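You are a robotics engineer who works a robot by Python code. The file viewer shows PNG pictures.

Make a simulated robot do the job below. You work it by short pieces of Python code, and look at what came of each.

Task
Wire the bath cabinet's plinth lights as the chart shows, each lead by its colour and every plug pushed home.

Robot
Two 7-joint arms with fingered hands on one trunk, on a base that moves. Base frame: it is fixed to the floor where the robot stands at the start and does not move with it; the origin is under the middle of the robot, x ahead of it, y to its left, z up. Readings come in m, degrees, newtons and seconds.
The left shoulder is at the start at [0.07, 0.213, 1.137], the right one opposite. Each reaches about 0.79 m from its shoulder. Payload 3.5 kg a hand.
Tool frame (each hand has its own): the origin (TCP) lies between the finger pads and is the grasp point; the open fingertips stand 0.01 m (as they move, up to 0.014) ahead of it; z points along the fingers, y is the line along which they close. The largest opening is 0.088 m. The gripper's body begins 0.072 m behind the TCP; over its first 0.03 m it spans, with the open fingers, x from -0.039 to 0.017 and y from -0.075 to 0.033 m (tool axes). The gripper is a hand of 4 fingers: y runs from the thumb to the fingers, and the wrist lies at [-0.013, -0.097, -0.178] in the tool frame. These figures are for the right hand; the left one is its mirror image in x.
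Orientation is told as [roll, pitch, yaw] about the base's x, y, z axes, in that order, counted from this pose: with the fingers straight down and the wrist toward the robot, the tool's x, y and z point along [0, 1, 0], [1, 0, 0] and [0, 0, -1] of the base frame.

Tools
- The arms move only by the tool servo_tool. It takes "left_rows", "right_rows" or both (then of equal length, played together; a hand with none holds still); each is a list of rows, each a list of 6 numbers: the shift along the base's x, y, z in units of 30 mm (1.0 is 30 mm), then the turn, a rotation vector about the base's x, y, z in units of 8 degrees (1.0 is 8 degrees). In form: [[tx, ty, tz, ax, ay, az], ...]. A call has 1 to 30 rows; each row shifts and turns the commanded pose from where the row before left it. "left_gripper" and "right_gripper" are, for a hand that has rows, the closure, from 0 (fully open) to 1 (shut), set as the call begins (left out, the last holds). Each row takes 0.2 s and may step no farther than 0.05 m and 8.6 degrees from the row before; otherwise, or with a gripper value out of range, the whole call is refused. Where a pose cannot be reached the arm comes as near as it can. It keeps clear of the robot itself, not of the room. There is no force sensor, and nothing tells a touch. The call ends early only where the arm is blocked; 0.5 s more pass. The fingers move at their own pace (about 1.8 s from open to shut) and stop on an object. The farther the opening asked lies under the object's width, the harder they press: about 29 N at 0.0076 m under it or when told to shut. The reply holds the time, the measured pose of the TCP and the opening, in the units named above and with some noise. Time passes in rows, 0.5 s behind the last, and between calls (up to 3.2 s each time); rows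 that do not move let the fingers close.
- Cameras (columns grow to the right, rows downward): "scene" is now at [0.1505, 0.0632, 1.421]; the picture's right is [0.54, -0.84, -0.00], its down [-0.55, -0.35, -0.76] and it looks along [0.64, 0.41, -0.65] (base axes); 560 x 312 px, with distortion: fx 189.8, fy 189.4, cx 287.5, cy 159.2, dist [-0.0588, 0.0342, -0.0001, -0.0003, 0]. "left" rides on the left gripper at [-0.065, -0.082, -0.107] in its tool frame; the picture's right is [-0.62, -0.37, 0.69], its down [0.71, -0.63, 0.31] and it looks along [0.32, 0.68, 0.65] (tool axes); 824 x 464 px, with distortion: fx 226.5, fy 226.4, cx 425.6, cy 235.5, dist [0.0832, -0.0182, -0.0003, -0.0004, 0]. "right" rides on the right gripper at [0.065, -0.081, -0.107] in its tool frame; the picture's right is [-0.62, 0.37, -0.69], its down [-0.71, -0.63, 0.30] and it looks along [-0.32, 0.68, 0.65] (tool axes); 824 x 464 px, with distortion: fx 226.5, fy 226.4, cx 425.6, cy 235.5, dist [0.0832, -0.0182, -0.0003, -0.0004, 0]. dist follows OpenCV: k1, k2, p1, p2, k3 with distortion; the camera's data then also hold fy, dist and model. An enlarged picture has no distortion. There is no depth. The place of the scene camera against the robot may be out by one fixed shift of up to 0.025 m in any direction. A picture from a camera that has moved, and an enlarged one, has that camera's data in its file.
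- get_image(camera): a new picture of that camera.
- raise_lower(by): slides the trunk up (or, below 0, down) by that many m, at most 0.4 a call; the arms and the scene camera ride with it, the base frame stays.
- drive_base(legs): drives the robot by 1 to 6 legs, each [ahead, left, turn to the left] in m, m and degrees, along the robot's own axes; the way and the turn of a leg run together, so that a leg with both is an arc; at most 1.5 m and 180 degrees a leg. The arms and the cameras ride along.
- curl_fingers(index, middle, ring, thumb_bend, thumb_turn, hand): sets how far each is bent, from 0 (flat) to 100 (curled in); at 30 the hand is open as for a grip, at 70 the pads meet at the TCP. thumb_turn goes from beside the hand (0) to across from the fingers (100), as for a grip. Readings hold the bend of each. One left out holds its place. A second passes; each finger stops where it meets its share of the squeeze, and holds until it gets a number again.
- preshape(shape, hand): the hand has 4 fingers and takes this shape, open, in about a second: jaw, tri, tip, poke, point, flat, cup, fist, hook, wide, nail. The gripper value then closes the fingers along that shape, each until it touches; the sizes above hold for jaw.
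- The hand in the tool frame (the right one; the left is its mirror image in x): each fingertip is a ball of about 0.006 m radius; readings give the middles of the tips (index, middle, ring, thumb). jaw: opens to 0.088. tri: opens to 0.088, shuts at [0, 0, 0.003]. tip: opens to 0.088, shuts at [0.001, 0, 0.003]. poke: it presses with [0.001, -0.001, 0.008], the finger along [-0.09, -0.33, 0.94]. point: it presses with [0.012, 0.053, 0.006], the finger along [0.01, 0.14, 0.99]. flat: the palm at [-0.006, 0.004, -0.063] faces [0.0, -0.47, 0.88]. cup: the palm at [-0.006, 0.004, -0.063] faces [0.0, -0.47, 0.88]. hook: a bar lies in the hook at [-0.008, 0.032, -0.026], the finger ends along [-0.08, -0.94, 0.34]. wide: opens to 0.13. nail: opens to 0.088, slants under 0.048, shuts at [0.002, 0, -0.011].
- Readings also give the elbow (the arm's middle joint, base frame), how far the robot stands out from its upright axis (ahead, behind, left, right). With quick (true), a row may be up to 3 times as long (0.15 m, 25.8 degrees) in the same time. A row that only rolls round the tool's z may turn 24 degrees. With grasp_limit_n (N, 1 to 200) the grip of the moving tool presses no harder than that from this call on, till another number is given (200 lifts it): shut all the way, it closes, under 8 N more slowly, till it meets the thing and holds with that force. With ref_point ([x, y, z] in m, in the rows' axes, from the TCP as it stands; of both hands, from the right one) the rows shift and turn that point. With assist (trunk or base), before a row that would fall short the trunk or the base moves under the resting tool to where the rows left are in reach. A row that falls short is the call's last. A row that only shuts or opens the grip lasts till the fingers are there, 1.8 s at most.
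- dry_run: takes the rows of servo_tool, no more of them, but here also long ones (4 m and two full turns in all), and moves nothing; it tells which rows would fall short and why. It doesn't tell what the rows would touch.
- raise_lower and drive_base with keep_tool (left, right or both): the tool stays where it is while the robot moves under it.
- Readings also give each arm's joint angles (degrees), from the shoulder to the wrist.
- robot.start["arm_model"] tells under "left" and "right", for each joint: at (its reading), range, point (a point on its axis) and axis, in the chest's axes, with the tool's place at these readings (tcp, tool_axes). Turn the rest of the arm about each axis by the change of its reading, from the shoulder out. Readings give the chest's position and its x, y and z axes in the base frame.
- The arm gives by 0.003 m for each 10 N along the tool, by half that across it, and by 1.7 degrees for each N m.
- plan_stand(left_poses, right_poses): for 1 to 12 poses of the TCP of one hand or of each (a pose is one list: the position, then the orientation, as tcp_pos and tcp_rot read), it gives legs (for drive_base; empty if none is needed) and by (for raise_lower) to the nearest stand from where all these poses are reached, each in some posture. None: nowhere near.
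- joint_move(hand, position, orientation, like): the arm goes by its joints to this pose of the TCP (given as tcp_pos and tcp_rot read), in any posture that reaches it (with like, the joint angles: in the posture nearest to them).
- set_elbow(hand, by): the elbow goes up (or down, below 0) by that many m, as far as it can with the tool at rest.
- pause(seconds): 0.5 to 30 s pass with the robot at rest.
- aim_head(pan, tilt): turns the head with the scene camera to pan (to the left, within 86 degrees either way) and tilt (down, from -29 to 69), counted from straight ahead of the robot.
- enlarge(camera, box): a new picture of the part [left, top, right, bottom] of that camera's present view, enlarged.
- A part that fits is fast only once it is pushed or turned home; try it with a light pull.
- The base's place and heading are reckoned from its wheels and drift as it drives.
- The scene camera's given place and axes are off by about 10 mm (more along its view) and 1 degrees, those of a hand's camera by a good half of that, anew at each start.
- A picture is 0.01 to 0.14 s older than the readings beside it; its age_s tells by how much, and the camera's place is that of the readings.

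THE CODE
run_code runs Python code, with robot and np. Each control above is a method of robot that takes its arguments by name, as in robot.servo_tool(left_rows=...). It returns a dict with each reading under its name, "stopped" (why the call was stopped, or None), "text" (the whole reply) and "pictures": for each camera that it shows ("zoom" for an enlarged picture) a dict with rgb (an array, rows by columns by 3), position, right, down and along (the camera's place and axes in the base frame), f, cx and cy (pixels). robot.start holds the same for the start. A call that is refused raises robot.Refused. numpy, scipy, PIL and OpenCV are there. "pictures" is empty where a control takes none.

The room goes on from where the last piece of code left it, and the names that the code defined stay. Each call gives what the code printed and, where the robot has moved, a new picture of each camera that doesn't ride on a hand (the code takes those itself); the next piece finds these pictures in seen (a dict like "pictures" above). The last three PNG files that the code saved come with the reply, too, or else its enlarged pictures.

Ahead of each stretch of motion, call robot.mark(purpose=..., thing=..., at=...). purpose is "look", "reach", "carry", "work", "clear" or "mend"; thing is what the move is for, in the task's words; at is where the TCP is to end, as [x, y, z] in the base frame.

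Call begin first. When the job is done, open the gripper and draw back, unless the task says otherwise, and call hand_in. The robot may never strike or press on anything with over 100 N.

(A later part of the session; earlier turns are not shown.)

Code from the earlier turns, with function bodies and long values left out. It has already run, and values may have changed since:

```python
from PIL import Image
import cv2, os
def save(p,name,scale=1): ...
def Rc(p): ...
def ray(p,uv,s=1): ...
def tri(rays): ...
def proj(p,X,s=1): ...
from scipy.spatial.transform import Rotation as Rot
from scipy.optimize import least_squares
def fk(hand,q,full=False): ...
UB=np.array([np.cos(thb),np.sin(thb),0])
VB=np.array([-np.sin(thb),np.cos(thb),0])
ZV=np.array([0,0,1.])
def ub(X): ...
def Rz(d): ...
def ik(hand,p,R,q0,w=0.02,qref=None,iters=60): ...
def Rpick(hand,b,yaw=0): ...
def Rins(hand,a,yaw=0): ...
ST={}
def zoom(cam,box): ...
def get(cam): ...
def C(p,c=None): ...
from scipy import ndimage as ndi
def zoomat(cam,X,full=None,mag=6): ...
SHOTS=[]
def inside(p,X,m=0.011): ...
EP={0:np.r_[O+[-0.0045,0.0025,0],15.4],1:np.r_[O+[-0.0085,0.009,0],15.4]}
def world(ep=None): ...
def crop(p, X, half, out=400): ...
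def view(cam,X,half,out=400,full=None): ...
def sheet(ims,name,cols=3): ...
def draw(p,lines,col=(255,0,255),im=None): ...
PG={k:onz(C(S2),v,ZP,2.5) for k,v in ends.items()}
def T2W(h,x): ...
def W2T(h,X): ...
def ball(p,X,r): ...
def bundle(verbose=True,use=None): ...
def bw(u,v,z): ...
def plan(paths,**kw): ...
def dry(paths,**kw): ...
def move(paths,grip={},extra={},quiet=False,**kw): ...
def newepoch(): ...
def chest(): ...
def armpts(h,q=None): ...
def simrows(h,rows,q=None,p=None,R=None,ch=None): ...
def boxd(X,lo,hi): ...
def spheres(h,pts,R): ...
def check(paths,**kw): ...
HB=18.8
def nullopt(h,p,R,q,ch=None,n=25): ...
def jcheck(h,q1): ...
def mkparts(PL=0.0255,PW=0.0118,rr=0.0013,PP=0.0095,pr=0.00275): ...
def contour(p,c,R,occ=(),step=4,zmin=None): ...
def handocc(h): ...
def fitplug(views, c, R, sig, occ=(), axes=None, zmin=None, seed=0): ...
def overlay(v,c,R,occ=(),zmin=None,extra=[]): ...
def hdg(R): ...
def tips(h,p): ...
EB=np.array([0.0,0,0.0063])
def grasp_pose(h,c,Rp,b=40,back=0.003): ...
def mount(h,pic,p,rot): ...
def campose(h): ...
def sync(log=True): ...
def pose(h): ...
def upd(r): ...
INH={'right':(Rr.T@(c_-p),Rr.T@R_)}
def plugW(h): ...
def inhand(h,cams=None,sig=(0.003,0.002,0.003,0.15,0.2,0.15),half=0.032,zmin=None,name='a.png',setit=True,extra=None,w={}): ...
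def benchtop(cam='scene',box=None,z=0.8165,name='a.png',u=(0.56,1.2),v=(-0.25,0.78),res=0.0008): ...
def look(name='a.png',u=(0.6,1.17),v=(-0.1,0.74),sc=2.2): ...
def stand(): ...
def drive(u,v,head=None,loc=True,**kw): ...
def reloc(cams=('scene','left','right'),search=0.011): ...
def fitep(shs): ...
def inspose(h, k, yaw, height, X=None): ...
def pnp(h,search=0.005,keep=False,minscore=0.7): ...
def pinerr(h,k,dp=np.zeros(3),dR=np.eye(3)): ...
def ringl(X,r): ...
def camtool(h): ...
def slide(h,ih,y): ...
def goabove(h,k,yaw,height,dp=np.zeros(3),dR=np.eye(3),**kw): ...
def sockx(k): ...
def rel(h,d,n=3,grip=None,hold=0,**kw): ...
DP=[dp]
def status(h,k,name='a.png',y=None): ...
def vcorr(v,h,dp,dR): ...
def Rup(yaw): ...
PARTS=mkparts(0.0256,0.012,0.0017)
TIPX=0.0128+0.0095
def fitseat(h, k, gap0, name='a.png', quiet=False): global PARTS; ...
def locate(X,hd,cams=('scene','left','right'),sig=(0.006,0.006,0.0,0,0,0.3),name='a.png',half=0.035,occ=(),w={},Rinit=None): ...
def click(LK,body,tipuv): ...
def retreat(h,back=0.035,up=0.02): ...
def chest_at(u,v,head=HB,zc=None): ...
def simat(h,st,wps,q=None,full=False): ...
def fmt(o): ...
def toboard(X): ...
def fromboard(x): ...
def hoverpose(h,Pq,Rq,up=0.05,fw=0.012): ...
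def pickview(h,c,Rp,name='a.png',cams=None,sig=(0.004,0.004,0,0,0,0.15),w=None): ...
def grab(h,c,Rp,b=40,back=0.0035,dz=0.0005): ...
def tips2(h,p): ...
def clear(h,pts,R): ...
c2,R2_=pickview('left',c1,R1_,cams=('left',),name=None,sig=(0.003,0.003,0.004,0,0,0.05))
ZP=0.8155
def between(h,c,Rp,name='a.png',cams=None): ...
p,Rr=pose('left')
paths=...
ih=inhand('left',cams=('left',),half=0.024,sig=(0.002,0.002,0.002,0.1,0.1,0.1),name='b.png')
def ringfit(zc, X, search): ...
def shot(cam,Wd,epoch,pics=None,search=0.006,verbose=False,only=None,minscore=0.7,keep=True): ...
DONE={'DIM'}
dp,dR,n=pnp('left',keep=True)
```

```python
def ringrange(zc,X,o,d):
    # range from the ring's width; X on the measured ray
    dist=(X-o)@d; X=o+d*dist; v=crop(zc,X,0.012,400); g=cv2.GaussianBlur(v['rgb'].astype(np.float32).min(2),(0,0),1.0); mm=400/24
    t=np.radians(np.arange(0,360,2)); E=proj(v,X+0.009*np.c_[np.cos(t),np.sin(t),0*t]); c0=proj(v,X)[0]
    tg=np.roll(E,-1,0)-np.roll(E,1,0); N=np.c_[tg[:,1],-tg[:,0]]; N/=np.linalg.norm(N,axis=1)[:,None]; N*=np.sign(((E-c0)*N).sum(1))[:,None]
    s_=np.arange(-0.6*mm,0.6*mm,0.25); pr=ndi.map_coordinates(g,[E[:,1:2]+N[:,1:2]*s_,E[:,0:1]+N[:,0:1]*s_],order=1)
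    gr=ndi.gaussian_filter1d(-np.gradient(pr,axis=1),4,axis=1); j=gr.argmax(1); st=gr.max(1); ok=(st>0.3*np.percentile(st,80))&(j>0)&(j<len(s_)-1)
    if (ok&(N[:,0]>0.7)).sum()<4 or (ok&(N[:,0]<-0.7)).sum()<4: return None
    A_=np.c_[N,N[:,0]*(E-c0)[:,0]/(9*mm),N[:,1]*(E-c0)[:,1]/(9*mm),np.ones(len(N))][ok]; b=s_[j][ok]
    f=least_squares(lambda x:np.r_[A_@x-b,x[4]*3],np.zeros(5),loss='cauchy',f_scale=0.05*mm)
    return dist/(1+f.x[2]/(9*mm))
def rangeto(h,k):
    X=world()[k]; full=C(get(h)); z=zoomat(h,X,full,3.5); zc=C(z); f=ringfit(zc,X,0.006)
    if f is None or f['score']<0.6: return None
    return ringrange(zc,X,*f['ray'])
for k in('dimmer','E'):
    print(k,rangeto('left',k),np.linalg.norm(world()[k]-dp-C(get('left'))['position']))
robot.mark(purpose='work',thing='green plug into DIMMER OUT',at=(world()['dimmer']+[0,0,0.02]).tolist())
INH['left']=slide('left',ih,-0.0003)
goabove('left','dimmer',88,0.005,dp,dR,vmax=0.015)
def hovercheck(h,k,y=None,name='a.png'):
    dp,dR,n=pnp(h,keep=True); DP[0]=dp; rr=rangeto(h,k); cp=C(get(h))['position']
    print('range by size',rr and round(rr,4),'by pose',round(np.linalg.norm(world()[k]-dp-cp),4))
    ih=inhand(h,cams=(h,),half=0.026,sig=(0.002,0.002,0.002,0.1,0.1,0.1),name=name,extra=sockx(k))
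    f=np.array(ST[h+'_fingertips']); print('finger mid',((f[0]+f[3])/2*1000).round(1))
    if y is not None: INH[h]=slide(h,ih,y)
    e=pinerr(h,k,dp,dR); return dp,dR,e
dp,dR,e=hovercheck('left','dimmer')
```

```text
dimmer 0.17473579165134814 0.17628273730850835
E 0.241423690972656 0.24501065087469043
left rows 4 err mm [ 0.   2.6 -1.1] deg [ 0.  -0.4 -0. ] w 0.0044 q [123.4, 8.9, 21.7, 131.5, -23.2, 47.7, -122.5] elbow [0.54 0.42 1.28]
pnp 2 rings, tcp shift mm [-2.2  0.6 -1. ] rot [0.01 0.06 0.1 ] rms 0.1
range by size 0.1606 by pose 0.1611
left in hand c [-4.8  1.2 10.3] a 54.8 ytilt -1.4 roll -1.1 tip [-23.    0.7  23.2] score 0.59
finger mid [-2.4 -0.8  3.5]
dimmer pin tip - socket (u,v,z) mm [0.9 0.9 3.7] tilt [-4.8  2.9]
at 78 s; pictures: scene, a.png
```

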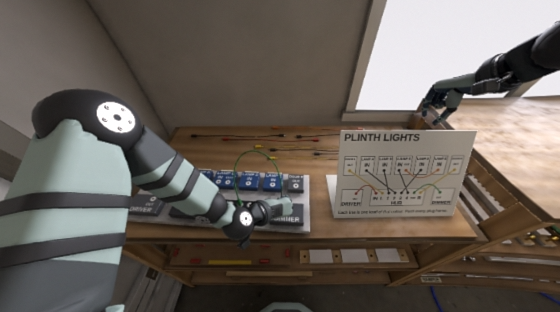

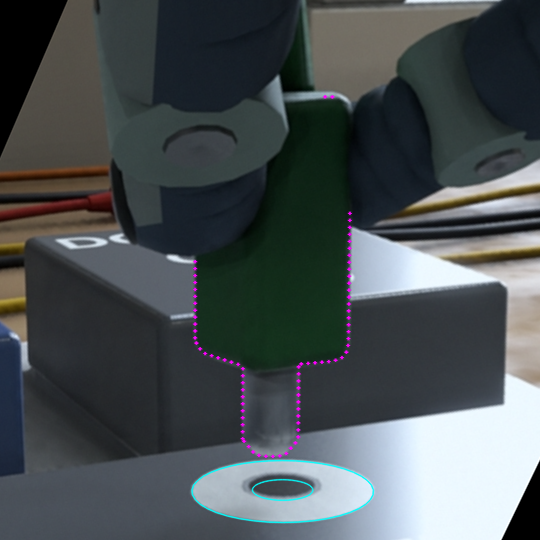

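```python
def handocc(h,own=True):
    f=np.array(ST[h+'_fingertips']); sx=np.array([1 if h=='right' else -1,1,1]); out=[]
    t3=f[3].copy()
    if abs(t3[1])<0.012: t3=0.5*t3+0.5*np.array([0,-0.009,0.0023])
    for base,ch in ((t3,[((0,0.0003,0.002),0.0062),((0.001,-0.002,-0.009),0.0072),((0.002,-0.007,-0.030),0.0078),((0.004,-0.014,-0.055),0.014)]),):
        for (a,ra),(b,rb) in zip(ch,ch[1:]):
            for t in np.linspace(0,1,5): out.append((T2W(h,base+(np.array(a)*(1-t)+np.array(b)*t)*sx),ra*(1-t)+rb*t))
    return out
c,Rp=plugW('left'); v=view('left',c+0.004*Rp[:,0],0.022,640); occ=handocc('left')
for sd in range(3):
    c2,R2,s_=fitplug([v],c,Rp,(0.002,0.002,0.002,0.1,0.1,0.1),occ,axes=Rp,seed=sd); d=pose('left')[1].T@R2[:,0]; print((W2T('left',c2)*1000).round(1),(W2T('left',c2+TIPX*R2[:,0])*1000).round(1),round(s_,3))
Image.fromarray(overlay(v,c2,R2,occ,extra=[ball(v,o,r) for o,r in occ[::2]])).save('a.png')
```

```text
[-4.6  1.5 10.9] [-22.8   1.   23.7] 0.57
[-4.6  1.5 10.9] [-22.9   0.9  23.6] 0.566
[-4.6  1.4 10.8] [-22.9   0.9  23.6] 0.568
at 78 s; pictures: a.png
```

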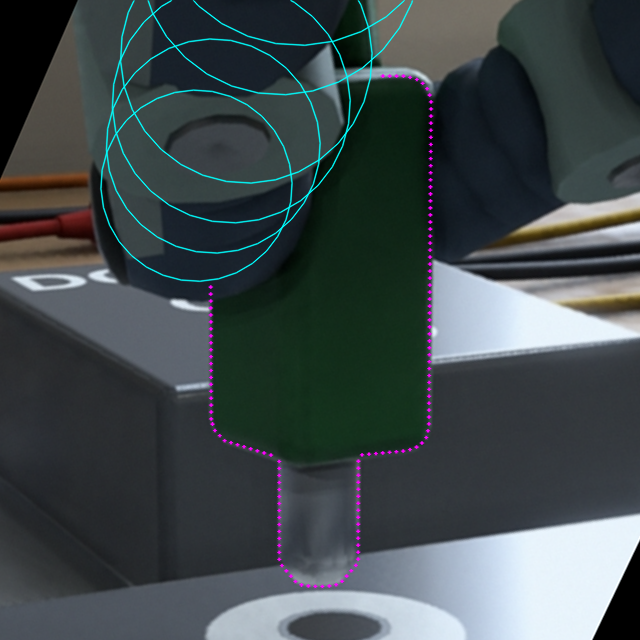

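```python
def fitplug(views,c,R,sig,occ=(),axes=None,zmin=None,seed=0,pen=None):
    rg=np.random.default_rng(seed); sig=np.array(sig,float); axes=np.eye(3) if axes is None else axes; c=np.array(c,float)
    labs=[cv2.GaussianBlur(cv2.cvtColor((v['rgb'].astype(np.float32)/255)**0.7,cv2.COLOR_RGB2Lab)*np.array([1,1.3,1.3],np.float32),(0,0),1.0) for v in views]
    for fr,bl in((1,3.5),(0.5,2.4),(0.2,1.6),(0.08,1.3)):
        Js=[];Gs=[];Ws=[]; K=110
        for v,lab in zip(views,labs):
            X,N,W=contour(v,c,R,occ,zmin=zmin)
            if len(X)==0: continue
            Xw=X@R.T; uv=proj(v,c+Xw); J=np.zeros((len(X),6))
            for i in range(3):
                J[:,i]=((proj(v,c+Xw+1e-5*axes[:,i])-uv)*N).sum(1)/1e-5
                J[:,3+i]=((proj(v,c+Xw+1e-4*np.cross(axes[:,i],Xw))-uv)*N).sum(1)/1e-4
            s_=np.arange(-K,K+1)
            pr=cv2.remap(lab,(uv[:,0:1]+N[:,0:1]*s_).astype(np.float32),(uv[:,1:2]+N[:,1:2]*s_).astype(np.float32),cv2.INTER_LINEAR,borderMode=cv2.BORDER_REPLICATE)
            g=np.linalg.norm(np.gradient(pr,axis=1),axis=2); g=g/(g+1.5); g=ndi.gaussian_filter1d(g,bl,axis=1)
            Js.append(J);Gs.append(g);Ws.append(W*v.get('w',1))
        J=np.vstack(Js);G=np.vstack(Gs);W=np.concatenate(Ws); ar=np.arange(len(J))[None,:]
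        def sc(D):
            s_=np.clip(D@J.T+K,0,2*K-1.001); i=s_.astype(int); f=s_-i
            out=((G[ar,i]*(1-f)+G[ar,i+1]*f)@W)/W.sum()
            if pen: out=out-0.006*pen(c+D[:,:3]@axes.T,Rot.from_rotvec(D[:,3:]@axes.T).as_matrix()@R)
            return out
        D=rg.uniform(-1,1,(9000 if fr==1 else 2000,6))*sig*fr; D[0]=0
        for k in range(6):
            S_=sc(D); top=D[np.argsort(-S_)[:30]]; D=np.vstack([top,np.repeat(top,30,0)+rg.normal(size=(900,6))*sig*fr*0.2*0.65**k])
        S_=sc(D); d=D[S_.argmax()]; c=c+axes@d[:3]; R=Rot.from_rotvec(axes@d[3:]).as_matrix()@R
    return c,R,float(S_.max())
A0={'left':48.5,'right':51.}
def inhand(h,cams=None,sig=(0.003,0.0012,0.003,0.12,0.15,0.15),half=0.028,zmin=None,name='a.png',setit=True,extra=None,w={},sa=2.5):
    cams=cams or (h,); c,Rp=plugW(h); occ=handocc(h); p,Rr=pose(h)
    vs=[(k,view(k,c+Rp[:,0]*0.004,half,540)) for k in cams]; vs=[(k,v) for k,v in vs if v is not None]
    for k,v in vs: v['w']=w.get(k,1.0 if k==h else 0.5)
    def pen(cc,RR):
        ct=(cc-p)@Rr; d=RR[:,:,0]@Rr; y=ct[:,1]-0.003*d[:,1]; a=np.degrees(np.arctan2(abs(d[:,0]),d[:,2])); roll=np.degrees(np.arcsin(RR[:,:,2]@Rr[:,1]))
        return (y/0.0004)**2+((a-A0[h])/sa)**2+((roll+4)/4)**2
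    c2,R2,s_=fitplug([v for k,v in vs if v['w']>0],c,Rp,sig,occ,axes=Rp,zmin=zmin,pen=pen)
    ih=(Rr.T@(c2-p),Rr.T@R2); d=ih[1][:,0]; a=np.degrees(np.arctan2(abs(d[0]),d[2])); up=ih[1][:,2]@(ih[0]-EB)
    print(h,'in hand c',(ih[0]*1000).round(1),'a %.1f ytilt %.1f roll %.1f up %.1f along %.1f'%(a,np.degrees(np.arcsin(d[1])),np.degrees(np.arcsin(ih[1][1,2])),up*1000,d@(ih[0]-EB)*1000),'tip',((ih[0]+TIPX*d)*1000).round(1),'score %.2f'%s_,'w',ST[h+'_width'])
    if setit: INH[h]=ih
    LASTIM[0]=np.hstack([overlay(v,c2,R2,occ,zmin,extra=extra(v) if extra else []) for k,v in vs])
    if name: Image.fromarray(LASTIM[0]).save(name)
    return ih
LASTIM=[None]
dp,dR,e=hovercheck('left','dimmer',name=None); ims=[LASTIM[0]]
P1,R1_=inspose('left','dimmer',88,0.002); P2,_r=inspose('left','dimmer',88,-0.0045)
move({'left':[(P1-dp,dR.T@R1_),(P2-dp,dR.T@R1_)]},vmax=0.004,wmax=2.5)
f=fitseat('left','dimmer',0.006,name=None); ims.append(f['im']); sheet(ims,'a.png',2)
```

```text
pnp 2 rings, tcp shift mm [-2.2  0.6 -1. ] rot [0.01 0.06 0.1 ] rms 0.1
range by size 0.1605 by pose 0.1611
left in hand c [-5.7  0.   8.7] a 50.8 ytilt 1.3 roll -3.9 up 1.8 along 5.9 tip [-23.    0.6  22.8] score 0.63 w 0.0044
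finger mid [-2.4 -0.8  3.5]
dimmer pin tip - socket (u,v,z) mm [0.6 1.  4. ] tilt [-0.8  0.4]
left rows 5 err mm [-0.6  1.3  0.3] deg [0.1 0.1 0. ] w 0.0046 q [120.6, 9.3, 21.0, 131.0, -26.7, 49.2, -127.0] elbow [0.55 0.42 1.26]
pnp 1 rings, tcp shift mm [-0.1  0.6 -0.5] rot [0.   0.03 0.04] rms 0.0
dimmer gap 7.5 mm  body off (u,v) [1.3 0.8] lean [2.1 1.1] tcp [-1.3  0.4 28.6] inh [-4.8 -0.2  7.2] score 0.61
at 79 s; pictures: scene, a.png
```

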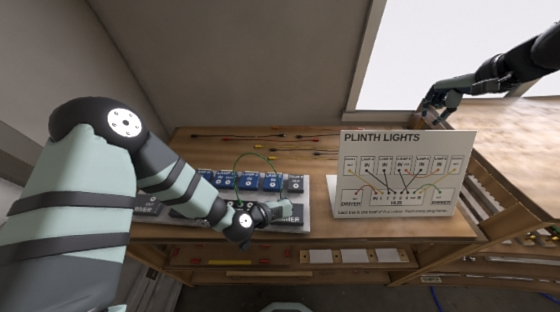

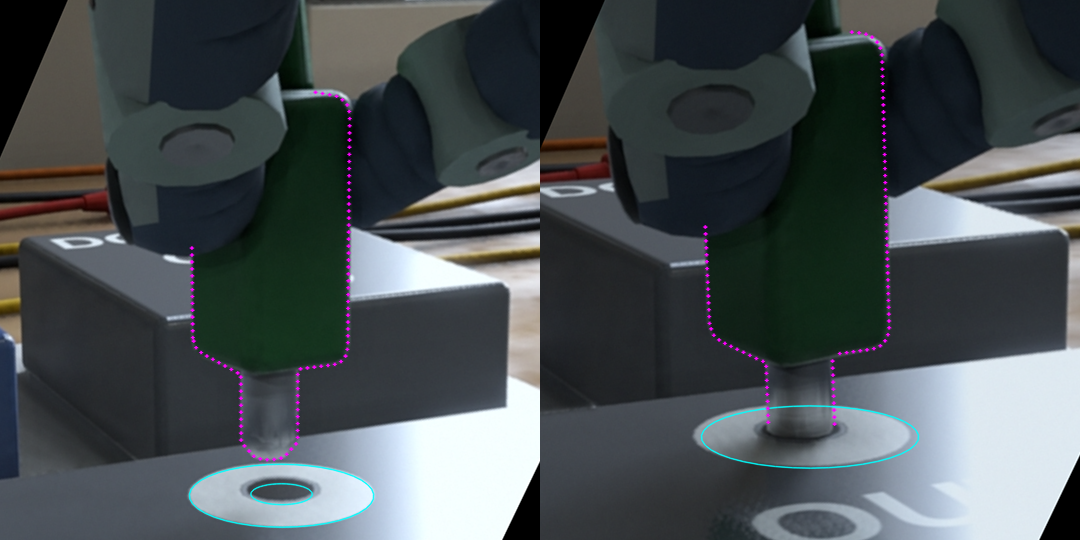

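```python
def pushstep(h,k,f,down,ff=0.4,gain=0.03):
    Rr=pose(h)[1]; y=Rr[:,1]*[1,1,0]; y/=np.linalg.norm(y); vd=world()[k]-C(get(h))['position']; vd[2]=0; vd/=np.linalg.norm(vd)
    l=f['lean']; ld=(l@vd)*vd; lat=-(l-ld)*gain-ld*gain*0.6
    d=lat-ff*y*max(0,down-max(0,f['gap']-0.0048))-down*ZV
    rel(h,d,2 if down>0.004 else 1); print('  step',(ub(d)*1000).round(1)); g=fitseat(h,k,max(f['gap']-0.002,0.002),name=None); g['d']=d; return g
def fitseat(h,k,gap0,name='a.png',quiet=False):
    global PARTS
    X=world()[k]; dp,dR,n=pnp(h,minscore=0.55); v=vcorr(view(h,X-dp+[0,0,0.014],0.022,540),h,dp,dR); occ=[(o+dp,r) for o,r in handocc(h)]
    yaw0=np.degrees(np.arctan2(pose(h)[1][1,1],pose(h)[1][0,1])); P0_=PARTS; best_=None
    def pen(cc,RR): return (np.degrees(np.hypot(RR[:,0,0],RR[:,1,0]))/5)**2+(np.linalg.norm((cc-X)[:,:2],axis=1)/0.0005)**2
    try:
        for g0 in sorted({0.001,0.0045,round(max(gap0,0.001),4)}):
            off=0.0128+g0+0.001; PARTS=[M-[off,0,0] for M in P0_]
            c,Rp,s_=fitplug([v],X-[0,0,0.001],Rup(yaw0),[0.0005,0.0005,0.002,0.1,0.1,0.15],occ,zmin=X[2]-0.0005+min(g0,0.002)*0.7,pen=pen)
            if best_ is None or s_>best_[0]: best_=(s_,c,Rp,off,overlay(v,c,Rp,occ,X[2]+0.0002,extra=[ringl(X,0.009)]))
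    finally: PARTS=P0_
    s_,c,Rp,off,im=best_
    if name: Image.fromarray(im).save(name)
    body=c-off*Rp[:,0]; gap=body[2]-0.0128-X[2]; o=body-X; o[2]=0; p=pose(h)[0]+dp
    INH[h]=((dR@pose(h)[1]).T@(body-p),(dR@pose(h)[1]).T@Rp)
    print('%s gap %.1f mm  body off (u,v)'%(k,gap*1000),(ub(o)[:2]*1000).round(1),'lean',np.degrees(ub(-Rp[:,0])[:2]).round(1),'tcp',(ub(p-X)*1000).round(1),'inh',(INH[h][0]*1000).round(1),'score %.2f'%s_)
    return dict(gap=gap,off=o,lean=-Rp[:,0]*[1,1,0],tcp=p,im=im,dR=dR)
f=fitseat('left','dimmer',0.007,name=None); ims=[]
for dn in(0.006,0.003,0.0025):
    f=pushstep('left','dimmer',f,dn); ims.append(f['im'])
    if f['gap']<0.0012: break
sheet(ims,'a.png')
```

```text
pnp 1 rings, tcp shift mm [-0.1  0.6 -0.5] rot [0.   0.03 0.04] rms 0.0
dimmer gap 7.4 mm  body off (u,v) [1.5 0.7] lean [3.  0.1] tcp [-1.3  0.4 28.6] inh [-4.7  0.1  7.4] score 0.61
  step [-1.1  1.  -6. ]
pnp 1 rings, tcp shift mm [-0.1  1.1  0. ] rot [0.01 0.   0.07] rms 0.0
dimmer gap 4.7 mm  body off (u,v) [ 0.5 -0.1] lean [ 0.9 -0.9] tcp [-3.1  0.3 24.8] inh [-3.4  0.7  7.3] score 0.65
  step [-0.3  1.6 -3. ]
pnp 1 rings, tcp shift mm [0.1 0.3 0.7] rot [ 0.01 -0.04  0.02] rms 0.0
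dimmer gap 1.4 mm  body off (u,v) [0.9 0.4] lean [ 1.3 -0.5] tcp [-2.   0.6 21.2] inh [-3.6  0.4  6.6] score 0.66
  step [-0.4  1.1 -2.5]
pnp 1 rings, tcp shift mm [-0.   0.7  0.4] rot [ 0.01 -0.02  0.04] rms 0.0
dimmer gap 0.3 mm  body off (u,v) [0.1 0. ] lean [-0.2 -0.7] tcp [-4.3  1.1 20.3] inh [-2.8  1.4  8. ] score 0.69
at 81 s; pictures: scene, a.png
```

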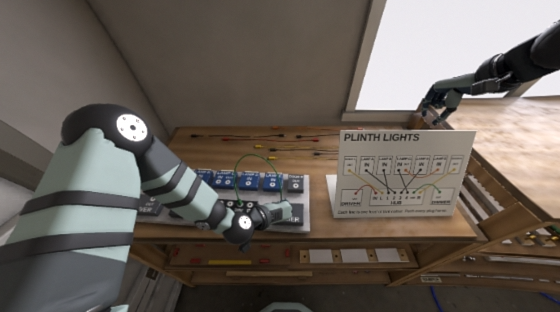

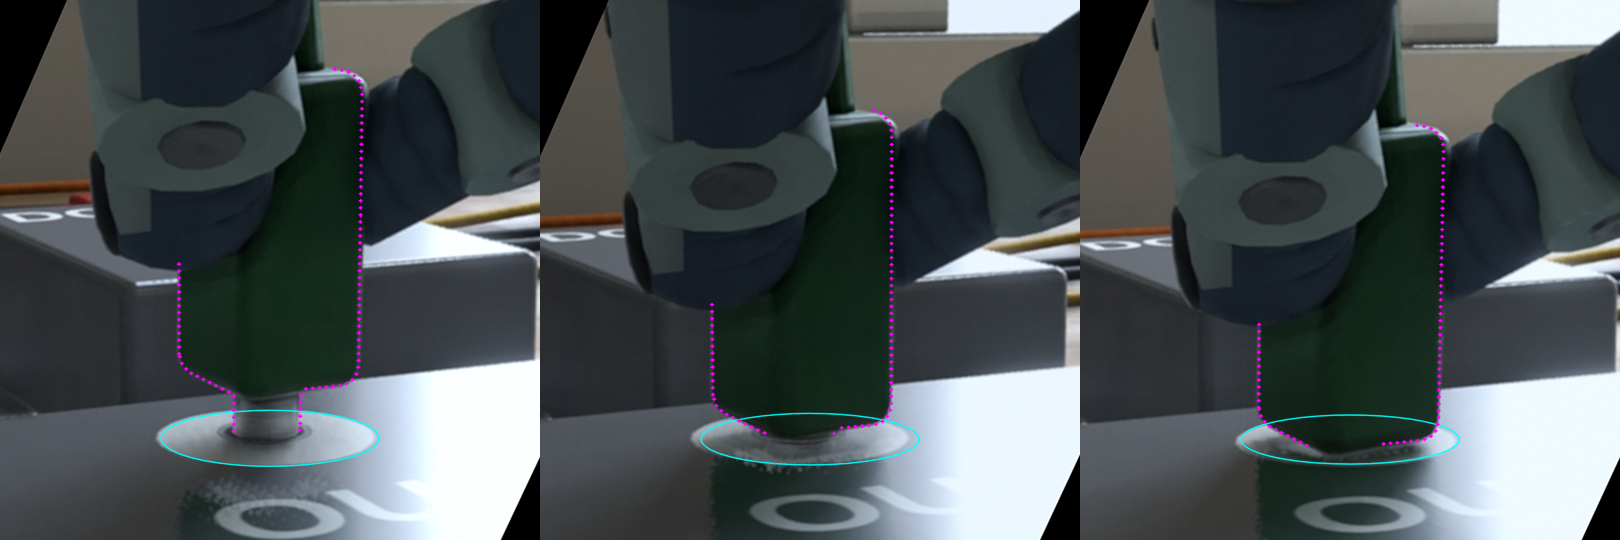

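```python
def release(h,k,up=0.003,g=0.76,name='a.png'):
    robot.mark(purpose='clear',thing='plug in '+k,at=retreat(h)[0].tolist())
    rel(h,up*ZV,1,grip=g,hold=0); f=fitseat(h,k,0.001,name=name); return f
f=release('left','dimmer'); DONE.add('dimmer')
c,Rp=plugW('left')
sheet([f['im'],view('left',world()['dimmer']+[0,0,0.002],0.013,540)],'a.png',2)
```

```text
pnp 1 rings, tcp shift mm [-0.1  0.9 -0.1] rot [0.01 0.01 0.06] rms 0.0
dimmer gap 1.5 mm  body off (u,v) [0.6 0. ] lean [ 1.1 -1.2] tcp [-2.9  2.  19.2] inh [-1.6  2.2  5.8] score 0.73
at 82 s; pictures: scene, a.png
```

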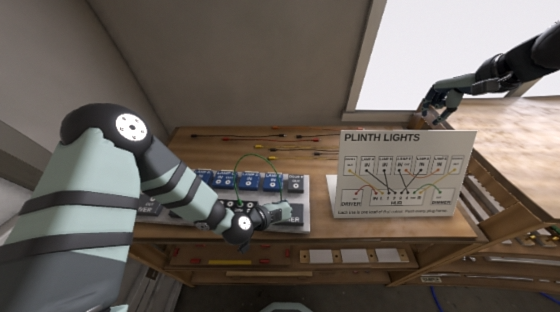

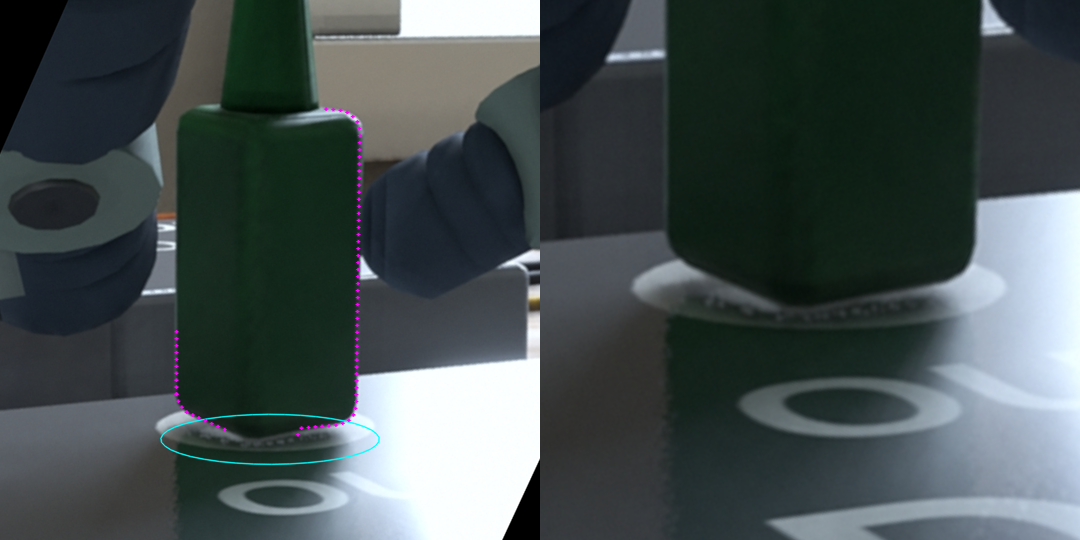

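```python
def ringlocal(v,X,rng_=0.0025,plug=True):
    g=cv2.GaussianBlur(np.sqrt(v['rgb'].astype(np.float32).min(2)),(0,0),1.0); t=np.radians(np.arange(0,360,3))
    P=X+0.009*np.c_[np.cos(t),np.sin(t),0*t]; E=proj(v,P); c0=proj(v,X)[0]; mm=np.ptp(E[:,0])/18
    tg=np.roll(E,-1,0)-np.roll(E,1,0); ds=np.linalg.norm(tg,axis=1); N=np.c_[tg[:,1],-tg[:,0]]/ds[:,None]; N*=np.sign(((E-c0)*N).sum(1))[:,None]
    ok=((E[:,1]>c0[1])|(np.abs(E[:,0]-c0[0])>8.0*mm)) if plug else np.ones(len(E),bool); E,N,ds=E[ok],N[ok],ds[ok]
    gx=cv2.Sobel(g,cv2.CV_32F,1,0)/8; gy=cv2.Sobel(g,cv2.CV_32F,0,1)/8; K=rng_*1000*mm; best_=np.array([0,0,1.]); w=0.5+np.abs(N[:,0])
    for k,st,ss in((K,1.0,[1.0]),(2.0,0.25,np.arange(0.98,1.021,0.004))):
        D=np.array([[a,b,s_] for a in best_[0]+np.arange(-k,k+.01,st) for b in best_[1]+np.arange(-k,k+.01,st) for s_ in ss])
        xs=c0[0]+(E[:,0]-c0[0])*D[:,2:3]+D[:,0:1]; ys=c0[1]+(E[:,1]-c0[1])*D[:,2:3]+D[:,1:2]
        gg=-(ndi.map_coordinates(gx,[ys,xs],order=1)*N[:,0]+ndi.map_coordinates(gy,[ys,xs],order=1)*N[:,1]); S_=((gg/(np.abs(gg)+0.25))@w)/w.sum(); best_=D[S_.argmax()]
    sh=-(best_[0]*v['right']+best_[1]*v['down'])/mm/1000
    return sh,float(S_.max()),best_[2]
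def fitseat(h,k,gap0,name='a.png',quiet=False,cam=None):
    global PARTS
    X=world()[k]; dp,dR,n=pnp(h,minscore=0.6); v=vcorr(view(h,X-dp+[0,0,0.014],0.022,540),h,dp,dR)
    sh,rs_,scl=ringlocal(v,X)
    if rs_>0.2: v['position']=v['position']+sh; dp=dp+sh
    occ=[(o+dp,r) for o,r in handocc(h)]
    yaw0=np.degrees(np.arctan2(pose(h)[1][1,1],pose(h)[1][0,1])); P0_=PARTS; best_=None
    def pen(cc,RR): return (np.degrees(np.hypot(RR[:,0,0],RR[:,1,0]))/5)**2+(np.linalg.norm((cc-X)[:,:2],axis=1)/0.0004)**2
    try:
        for g0 in sorted({0.001,0.0045,round(max(gap0,0.001),4)}):
            off=0.0128+g0+0.001; PARTS=[M-[off,0,0] for M in P0_]
            c,Rp,s_=fitplug([v],X-[0,0,0.001],Rup(yaw0),[0.0005,0.0005,0.002,0.1,0.1,0.15],occ,zmin=X[2]-0.0005+min(g0,0.002)*0.7,pen=pen)
            if best_ is None or s_>best_[0]: best_=(s_,c,Rp,off,overlay(v,c,Rp,occ,X[2]+0.0002,extra=[ringl(X,0.009)]))
    finally: PARTS=P0_
    s_,c,Rp,off,im=best_
    if name: Image.fromarray(im).save(name)
    body=c-off*Rp[:,0]; gap=body[2]-0.0128-X[2]; o=body-X; o[2]=0; p=pose(h)[0]+dp
    INH[h]=((dR@pose(h)[1]).T@(body-p),(dR@pose(h)[1]).T@Rp)
    print('%s gap %.1f mm'%(k,gap*1000),'lean',np.degrees(ub(-Rp[:,0])[:2]).round(1),'tcp',(ub(p-X)*1000).round(1),'inh',(INH[h][0]*1000).round(1),'score %.2f'%s_,'ring %.2f'%rs_,(sh*1000).round(1),round(scl,3))
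    return dict(gap=gap,off=o,lean=-Rp[:,0]*[1,1,0],tcp=p,im=im,dR=dR)
f=fitseat('left','dimmer',0.001)
```

```text
pnp 1 rings, tcp shift mm [-0.2  0.9 -1. ] rot [-0.    0.06  0.06] rms 0.0
dimmer gap 0.5 mm lean [ 0.8 -0.9] tcp [-3.2  1.7 18.2] inh [-1.6  2.1  5.7] score 0.73 ring 0.60 [-0.1 -0.4 -0.2] 1.0
at 82 s; pictures: a.png
```

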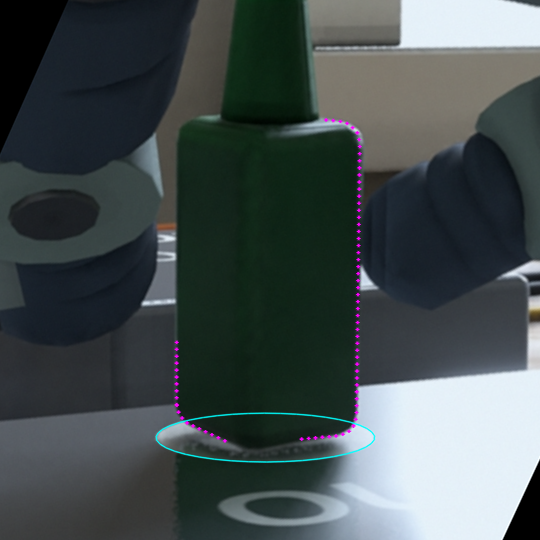

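```python
def rob(x,y,z):
    s_=stand(); return bw(s_[0]+x,s_[1]+y,z)
LWr=lambda:(rob(0.56,0.27,1.13),Rpick('left',0,HB-10))
RWr=lambda:(rob(0.56,-0.30,1.15),Rpick('right',0,HB+10))
rt=retreat('left',0.03,0.02)
paths={'left':[rt,(rt[0]+[0,0,0.13]+0.05*VB,Rins('left',30,HB-70)),LWr()]}
_=check(paths)
```

```text
left n 19 maxerr 0.0002 minmargin 1 end q [158.  30.  20.  93.  30. -28. -38.] elbow [0.4  0.52 1.37] {'wall': 0.238, 'back': 0.38, 'chart': 0.146, 'board': 0.037}
arm-arm 0.285 | every row is in reach
at 82 s; pictures: scene
```

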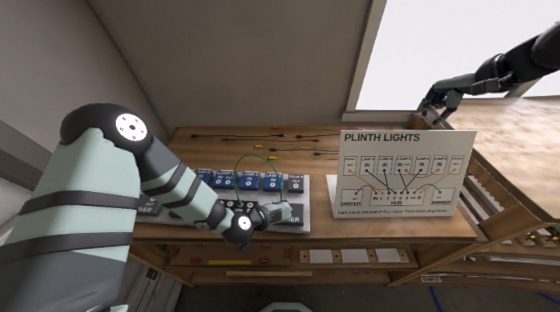

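```python
robot.mark(purpose='clear',thing='green plug in DIMMER OUT',at=LWr()[0].tolist())
move(paths)
PB={k:Rz(-15.738)@(v-np.array([0.5414,0.6229,0.8578])) for k,v in PG.items()}
def plugguess(k): X=fromboard(PB[k]); X[2]=ZP; return X
robot.mark(purpose='reach',thing='plug of a black lead, for LAMP D',at=plugguess('bk3').tolist())
drive(0.285,0.32,HB)
bundle()
c_,R_=locate(plugguess('bk3'),HB+90,('scene','right','left'),name='b.png')
LK=look()
```

```text
left rows 19 err mm [-0.9 -0.3 -2. ] deg [ 0.2 -0.  -0.2] w 0.0236 q [153.5, 38.4, 36.0, 93.0, 47.4, -22.5, -45.5] elbow [0.41 0.55 1.35]
stand [ 0.281  0.329 18.8  ] 89.4
reloc {'scene': 16, 'left': 6, 'right': 4} shift [0.33 2.11 0.   0.14]
rms 0.48 max 4.2 shots 31 ties []
scene [ -0.2  10.9 -19.6  -7.7  -7.1 -10.2  -3.   -3.5   5.6] sd [2.1 6.4 6.  0.7 0.7 0.7]
left [ 0.2 -9.  -0.4 -0.5 -1.4  1.9 -0.   0.  -0. ] sd [0.3 0.2 0.3 0.7 0.6 0.7]
right [ 0.5  0.5  3.   3.5 -3.4 -4.9  0.  -0.   0. ] sd [0.3 0.3 0.3 0.9 0.6 0.6]
epoch 5 [ 0.5439  0.6234  0.8588 16.2883] sd [0.0004 0.0003 0.0004 0.0547] nuis max [1.  0.9 1.2 2.  2.6 1.2]
plug [0.986  0.2396 0.8155] heading vs bench 91.0 pitch 0.0 roll 0.0 score 0.44 ['scene', 'right', 'left']
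at 89 s; pictures: scene, b.png, a.png
```

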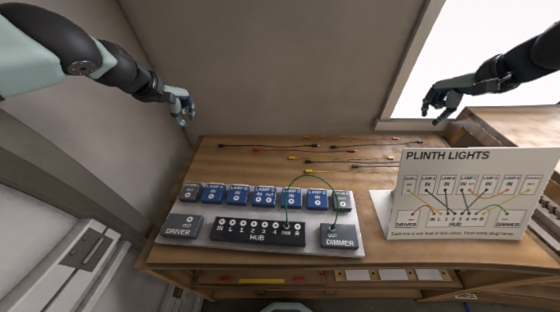

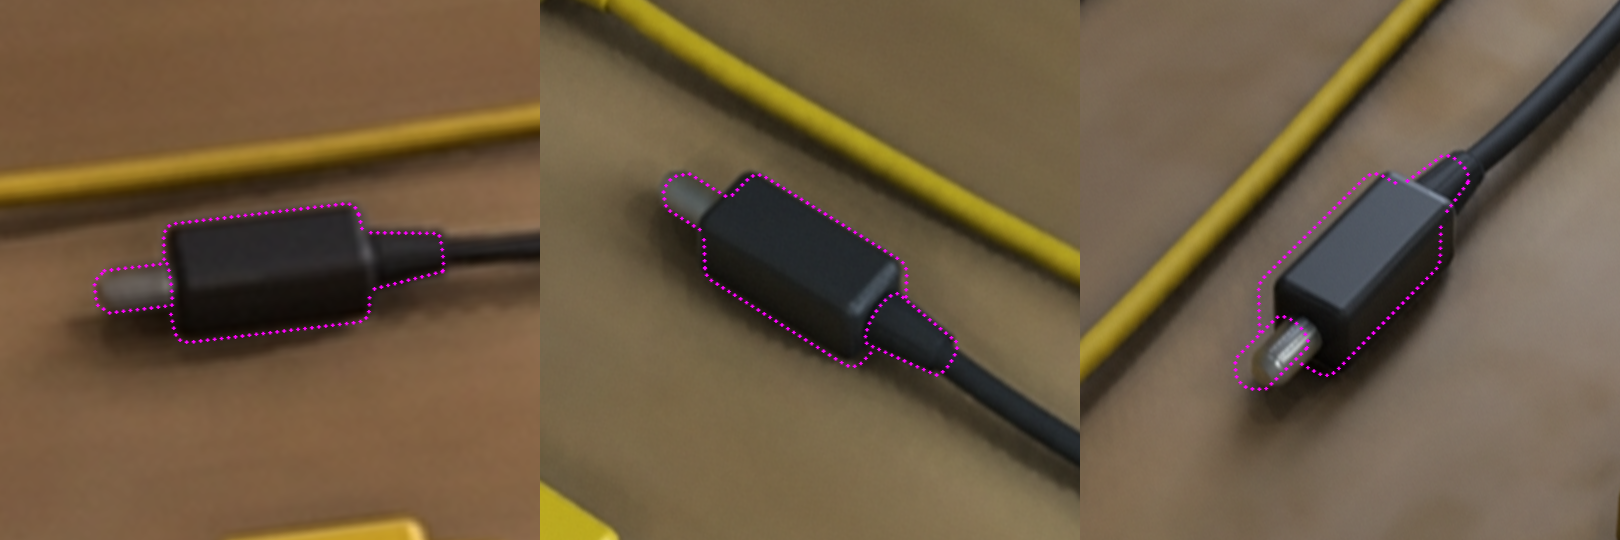

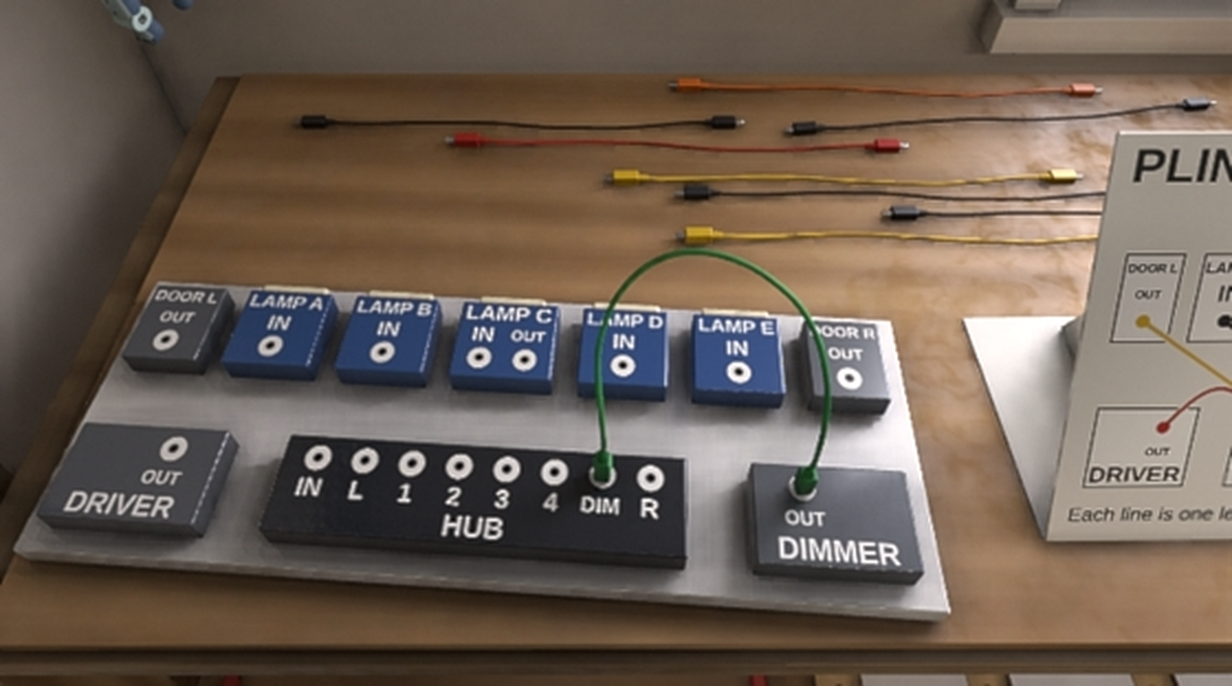

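```python
def zp(): return EP[max(EP)][2]-0.042
ZP=zp(); c_[2]=ZP
Pq,Rq=grasp_pose('right',c_,R_,40,0.0035)
paths={'right':[(bw(0.90,0.17,1.12),Rpick('right',15,HB+5)),hoverpose('right',Pq,Rq,0.04,0.026)]}
_=check({'right':paths['right']+[(Pq,Rq)]})
```

```text
right n 19 maxerr 0.0002 minmargin 17 end q [ 81.  20.  65.  44.   9. -18. -33.] elbow [0.64 0.04 1.08] {'wall': 0.588, 'back': 0.167, 'chart': -0.014, 'board': 0.018}
arm-arm 0.302 | every row is in reach
at 89 s; pictures: scene
```

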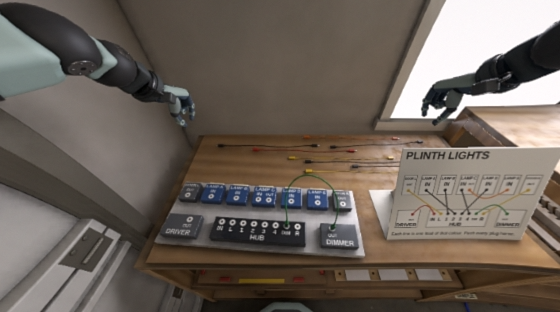

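```python
def spheres(h,pts,R):
    S=[pts[3]];r=[0.068]
    for (i,j,ra) in((1,3,0.058),(3,4,0.052),(4,5,0.054),(5,6,0.04)):
        for t in np.linspace(0,1,7): S.append(pts[i]*(1-t)+pts[j]*t); r.append(ra)
    sx=1 if h=='right' else -1
    for x,ra in(((-0.013,-0.055,-0.125),0.034),((-0.01,-0.02,-0.08),0.03),((-0.01,0.012,-0.05),0.024),((0.065,-0.085,-0.113),0.02)):
        S.append(pts[-1]+R@(np.array(x)*[sx,1,1])); r.append(ra)
    return np.array(S),np.array(r)
def swivel(h,dz,q=None):
    c,A=chest(); q=np.array(ST[h+'_joint angles'] if q is None else q,float); P0_,R0,pts,_=fk(h,q,True); z0=pts[3][2]
    for i in range(80):
        P,Rm,pts,axs=fk(h,q,True); J=np.r_[np.cross(axs,P-pts).T,0.25*axs.T]; nv=np.linalg.svd(J)[2][-1]
        dzz=fk(h,q+nv,True)[2][3][2]-pts[3][2]
        if abs(dzz)<1e-4 or (pts[3][2]-z0)*np.sign(dz)>=abs(dz): break
        q,e,_=ik(h,P0_,R0,q+nv*np.sign(dzz*dz)*2)
    return q
st=tuple(stand())
for dz in(0,0.03,0.05,0.08):
    q=swivel('right',dz); print(dz,q.round(),ub(armpts('right',q)[3]).round(2))
    o=simat('right',st,paths['right']+[(Pq,Rq),(bw(0.96,0.47,1.03),Rpick('right',30,HB+5)),inspose('right','D',80,0.1),inspose('right','D',80,-0.01)],q); print('   ',fmt(o[2:]))
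```

```text
0 [154.  51.  49.  84.  68. -26. -69.] [ 0.46 -0.1   1.31]
    m37 q4= 39 w0.59 c-0.01 b0.02 ez1.08 | m 2 q4= 18 w0.34 c0.02 b0.03 ez1.19 | m12 q4=132 w0.34 c0.20 b0.12 ez1.32 | m19 q4=125 w0.46 c0.15 b0.01 ez1.22
0.03 [164.  44.  28.  88.  51. -33. -61.] [ 0.44 -0.08  1.34]
    m37 q4= 39 w0.59 c-0.00 b0.02 ez1.08 | m 4 q4= 25 w0.34 c0.02 b0.03 ez1.20 | m11 q4=133 w0.34 c0.22 b0.12 ez1.36 | m19 q4=125 w0.46 c0.18 b0.01 ez1.26
0.05 [168.  39.  17.  90.  38. -37. -54.] [ 0.43 -0.07  1.36]
    m37 q4= 39 w0.59 c-0.00 b0.02 ez1.09 | m 5 q4= 28 w0.34 c0.02 b0.03 ez1.20 | m11 q4=133 w0.34 c0.23 b0.12 ez1.37 | m17 q4=125 w0.46 c0.19 b0.01 ez1.27
0.08 [169.  37.  13.  91.  34. -38. -52.] [ 0.43 -0.06  1.37]
    m37 q4= 39 w0.59 c-0.00 b0.02 ez1.09 | m 5 q4= 29 w0.34 c0.02 b0.03 ez1.20 | m11 q4=133 w0.34 c0.23 b0.12 ez1.37 | m14 q4=125 w0.46 c0.19 b0.01 ez1.28
at 89 s; pictures: none, as the robot has not moved
```

```python
mid=(Pq+[0,0,0.16]-0.03*UB,Rpick('right',35,HB+2))
o=simat('right',st,[paths['right'][0],mid]); print(fmt(o),o[-1]['q'].round(),o[-1]['elbow'])
for dz in(0,0.02,0.04,0.06):
    q=swivel('right',dz,o[-1]['q']); o2=simat('right',st,[paths['right'][1],(Pq,Rq),(bw(0.94,0.47,1.03),Rpick('right',30,HB+5)),inspose('right','D',80,0.1),inspose('right','D',80,-0.01)],q); print(dz,q.round(),ub(armpts('right',q)[3]).round(2),o2[1]['q'].round(),round(o2[1]['chart'],3),'\n   ',fmt(o2[1:]))
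```

```text
m31 q4= 75 w0.60 c0.12 b0.30 ez1.30 | m53 q4= 68 w0.58 c0.06 b0.18 ez1.19 [104.  30.  67.  68.  29. -12. -28.] [ 0.6127 -0.0072  1.1937]
0 [104.  30.  67.  68.  29. -12. -28.] [ 0.62 -0.01  1.19] [ 79.  18.  66.  39.  10. -21. -33.] -0.006 
    m37 q4= 39 w0.59 c-0.01 b0.02 ez1.08 | m12 q4= 38 w0.34 c0.01 b0.03 ez1.21 | m12 q4=132 w0.34 c0.20 b0.12 ez1.32 | m19 q4=125 w0.46 c0.16 b0.01 ez1.23
0.02 [110.  27.  54.  70.  19. -15. -20.] [ 0.62 -0.    1.21] [ 82.  17.  55.  39.   2. -21. -23.] -0.004 
    m37 q4= 39 w0.59 c-0.00 b0.02 ez1.08 | m11 q4= 42 w0.34 c0.02 b0.03 ez1.22 | m11 q4=133 w0.34 c0.22 b0.12 ez1.36 | m19 q4=125 w0.46 c0.18 b0.01 ez1.26
0.04 [114.  23.  41.  70.   8. -17. -10.] [0.62 0.01 1.23] [ 84.  15.  44.  39.  -6. -21. -13.] -0.002 
    m37 q4= 39 w0.59 c-0.00 b0.02 ez1.09 | m10 q4= 45 w0.34 c0.02 b0.03 ez1.23 | m11 q4=133 w0.34 c0.23 b0.12 ez1.37 | m13 q4=125 w0.46 c0.19 b0.01 ez1.28
0.06 [119.  17.  25.  70.  -6. -17.   2.] [0.62 0.04 1.25] [ 85.  12.  30.  37. -17. -20.   0.] 0.002 
    m35 q4= 37 w0.59 c0.00 b0.02 ez1.09 | m 8 q4= 48 w0.34 c0.02 b0.03 ez1.25 | m 3 q4=132 w0.34 c0.23 b0.12 ez1.37 | m 1 q4=125 w0.46 c0.20 b0.01 ez1.28
at 89 s; pictures: none, as the robot has not moved
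```

```python
print(np.array([ub(x) for x in armpts('right',o2[1]['q'])]).round(3))
sc_=C(get('scene')); z=zoom('scene',[385,135,445,200]); save(z,'a.png',1.5); ZC1=C(z)
for st_ in(st,(0.285,0.38,HB),(0.285,0.36,HB+12)):
  for b,dy in((40,0),(37,0),(37,-5),(35,-5)):
    P_,R2=grasp_pose('right',c_,Rz(dy)@R_,b,0.0035); o_=simat('right',st_,[paths['right'][0],mid,(P_,R2)]); print(np.round(st_,2),b,dy,round(o_[-1]['chart'],3),fmt(o_[-1:]))
```

```text
[[0.356 0.179 1.139]
 [0.356 0.112 1.139]
 [0.442 0.093 1.132]
 [0.645 0.064 1.09 ]
 [0.838 0.079 0.978]
 [0.898 0.105 0.948]
 [0.93  0.134 0.914]
 [0.992 0.231 0.82 ]]
[ 0.28  0.33 18.8 ] 40 0 0.005 m37 q4= 39 w0.58 c0.01 b0.02 ez1.08
[ 0.28  0.33 18.8 ] 37 0 0.01 m38 q4= 40 w0.58 c0.01 b0.02 ez1.08
[ 0.28  0.33 18.8 ] 37 -5 0.012 m43 q4= 47 w0.58 c0.01 b0.02 ez1.09
[ 0.28  0.33 18.8 ] 35 -5 0.015 m42 q4= 47 w0.57 c0.02 b0.02 ez1.09
[ 0.28  0.38 18.8 ] 40 0 0.016 m37 q4= 39 w0.58 c0.02 b0.02 ez1.08
[ 0.28  0.38 18.8 ] 37 0 0.02 m39 q4= 41 w0.58 c0.02 b0.02 ez1.08
[ 0.28  0.38 18.8 ] 37 -5 0.022 m46 q4= 48 w0.58 c0.02 b0.02 ez1.09
[ 0.28  0.38 18.8 ] 35 -5 0.025 m47 q4= 49 w0.57 c0.03 b0.02 ez1.09
[ 0.28  0.36 30.8 ] 40 0 -0.008 m60 q4= 62 w0.58 c-0.01 b0.02 ez1.10
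[ 0.28  0.36 30.8 ] 37 0 -0.003 m62 q4= 64 w0.58 c-0.00 b0.02 ez1.11
[ 0.28  0.36 30.8 ] 37 -5 0.0 m66 q4= 68 w0.58 c0.00 b0.02 ez1.12
[ 0.28  0.36 30.8 ] 35 -5 0.004 m67 q4= 69 w0.57 c0.00 b0.02 ez1.12
at 89 s; pictures: a.png
```

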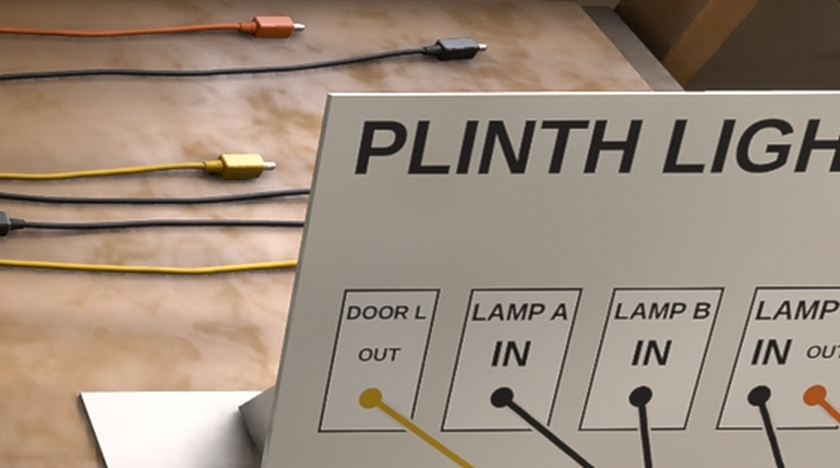

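```python
Xc=bw(0.795,0.012,1.072); Xb=bw(0.645,0.012,0.815)
vs=[view(k,X_,0.05,400) for X_ in(Xc,Xb) for k in('scene','left','right')]
print([v is not None for v in vs])
ap=armpts('left'); va=view('scene',(ap[3]+ap[4])/2,0.16,400); vb=view('right',(ap[3]+ap[4])/2,0.16,400)
def armov(v,h):
    if v is None: return None
    S,r=spheres(h,armpts(h),pose(h)[1]); return draw(v,[ball(v,s_,r_) for s_,r_ in list(zip(S,r))[::2]])
sheet([v if v is not None else np.zeros((400,400,3),np.uint8) for v in vs[:3]+[armov(va,'left')]+vs[3:]+[armov(vb,'left')]],'a.png',4)
```

```text
[True, False, True, True, False, True]
at 89 s; pictures: a.png
```

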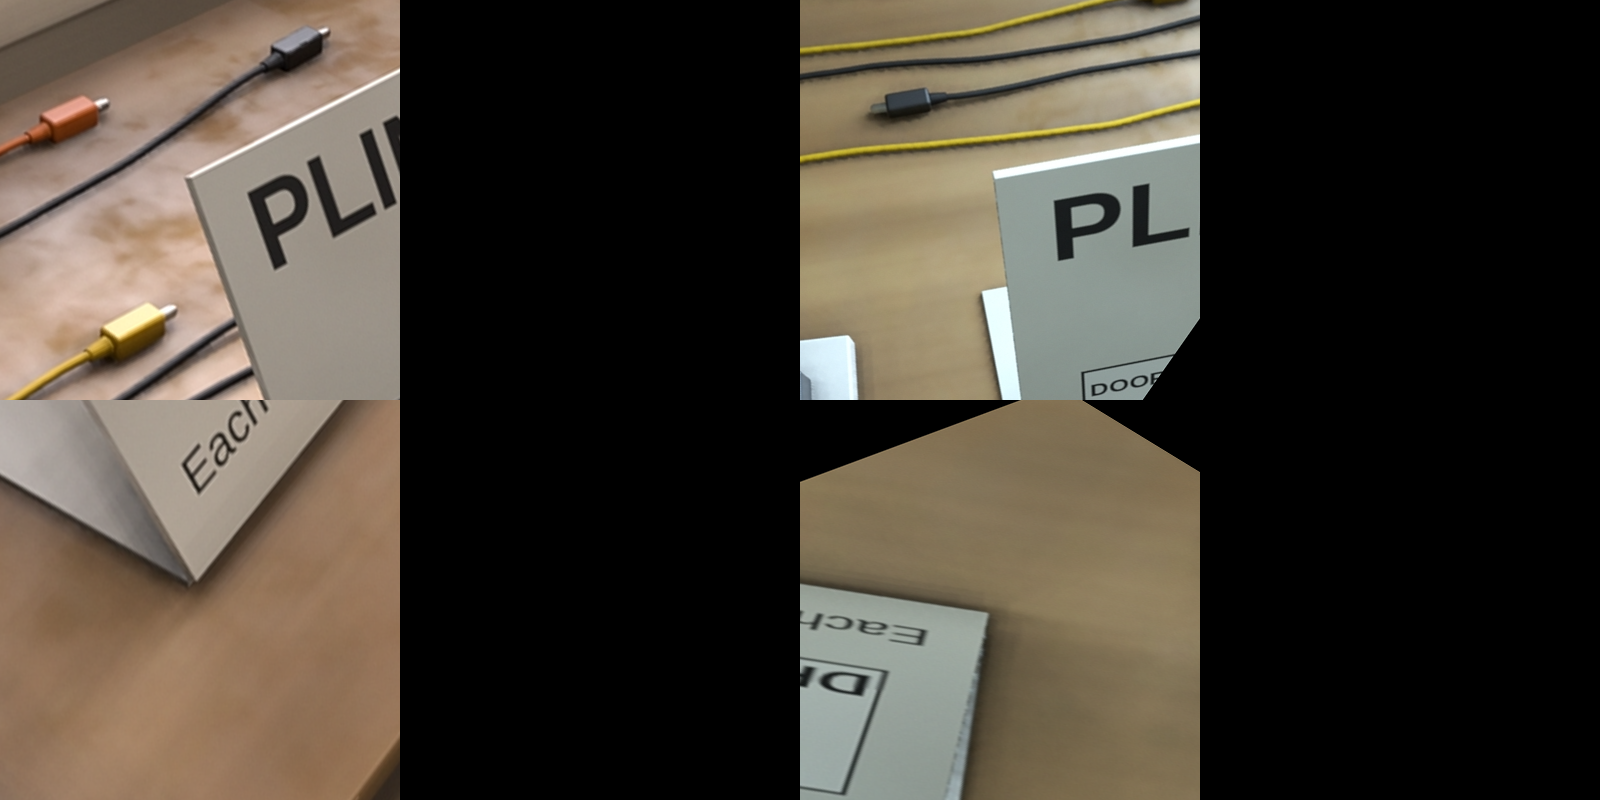

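```python
for a,b in(((vs[0],(187,178)),(vs[2],(194,174))),((vs[3],(195,181)),(vs[5],(188,213)))):
    X,e=tri([ray(*a),ray(*b)]); print(ub(X),e)
z=C(zoom('scene',[0,0,220,130])); z2=C(zoom('scene',[400,0,560,130]))
Image.fromarray(np.hstack([armov(z,'left'),armov(z2,'right')])).resize((1568,437)).save('a.png')
```

```text
[0.8    0.0123 1.0761] [0.0003425478679995257, 0.00034254786799969633]
[0.6488 0.0095 0.8167] [0.0004955250349368762, 0.0004955250349370503]
at 89 s; pictures: a.png
```

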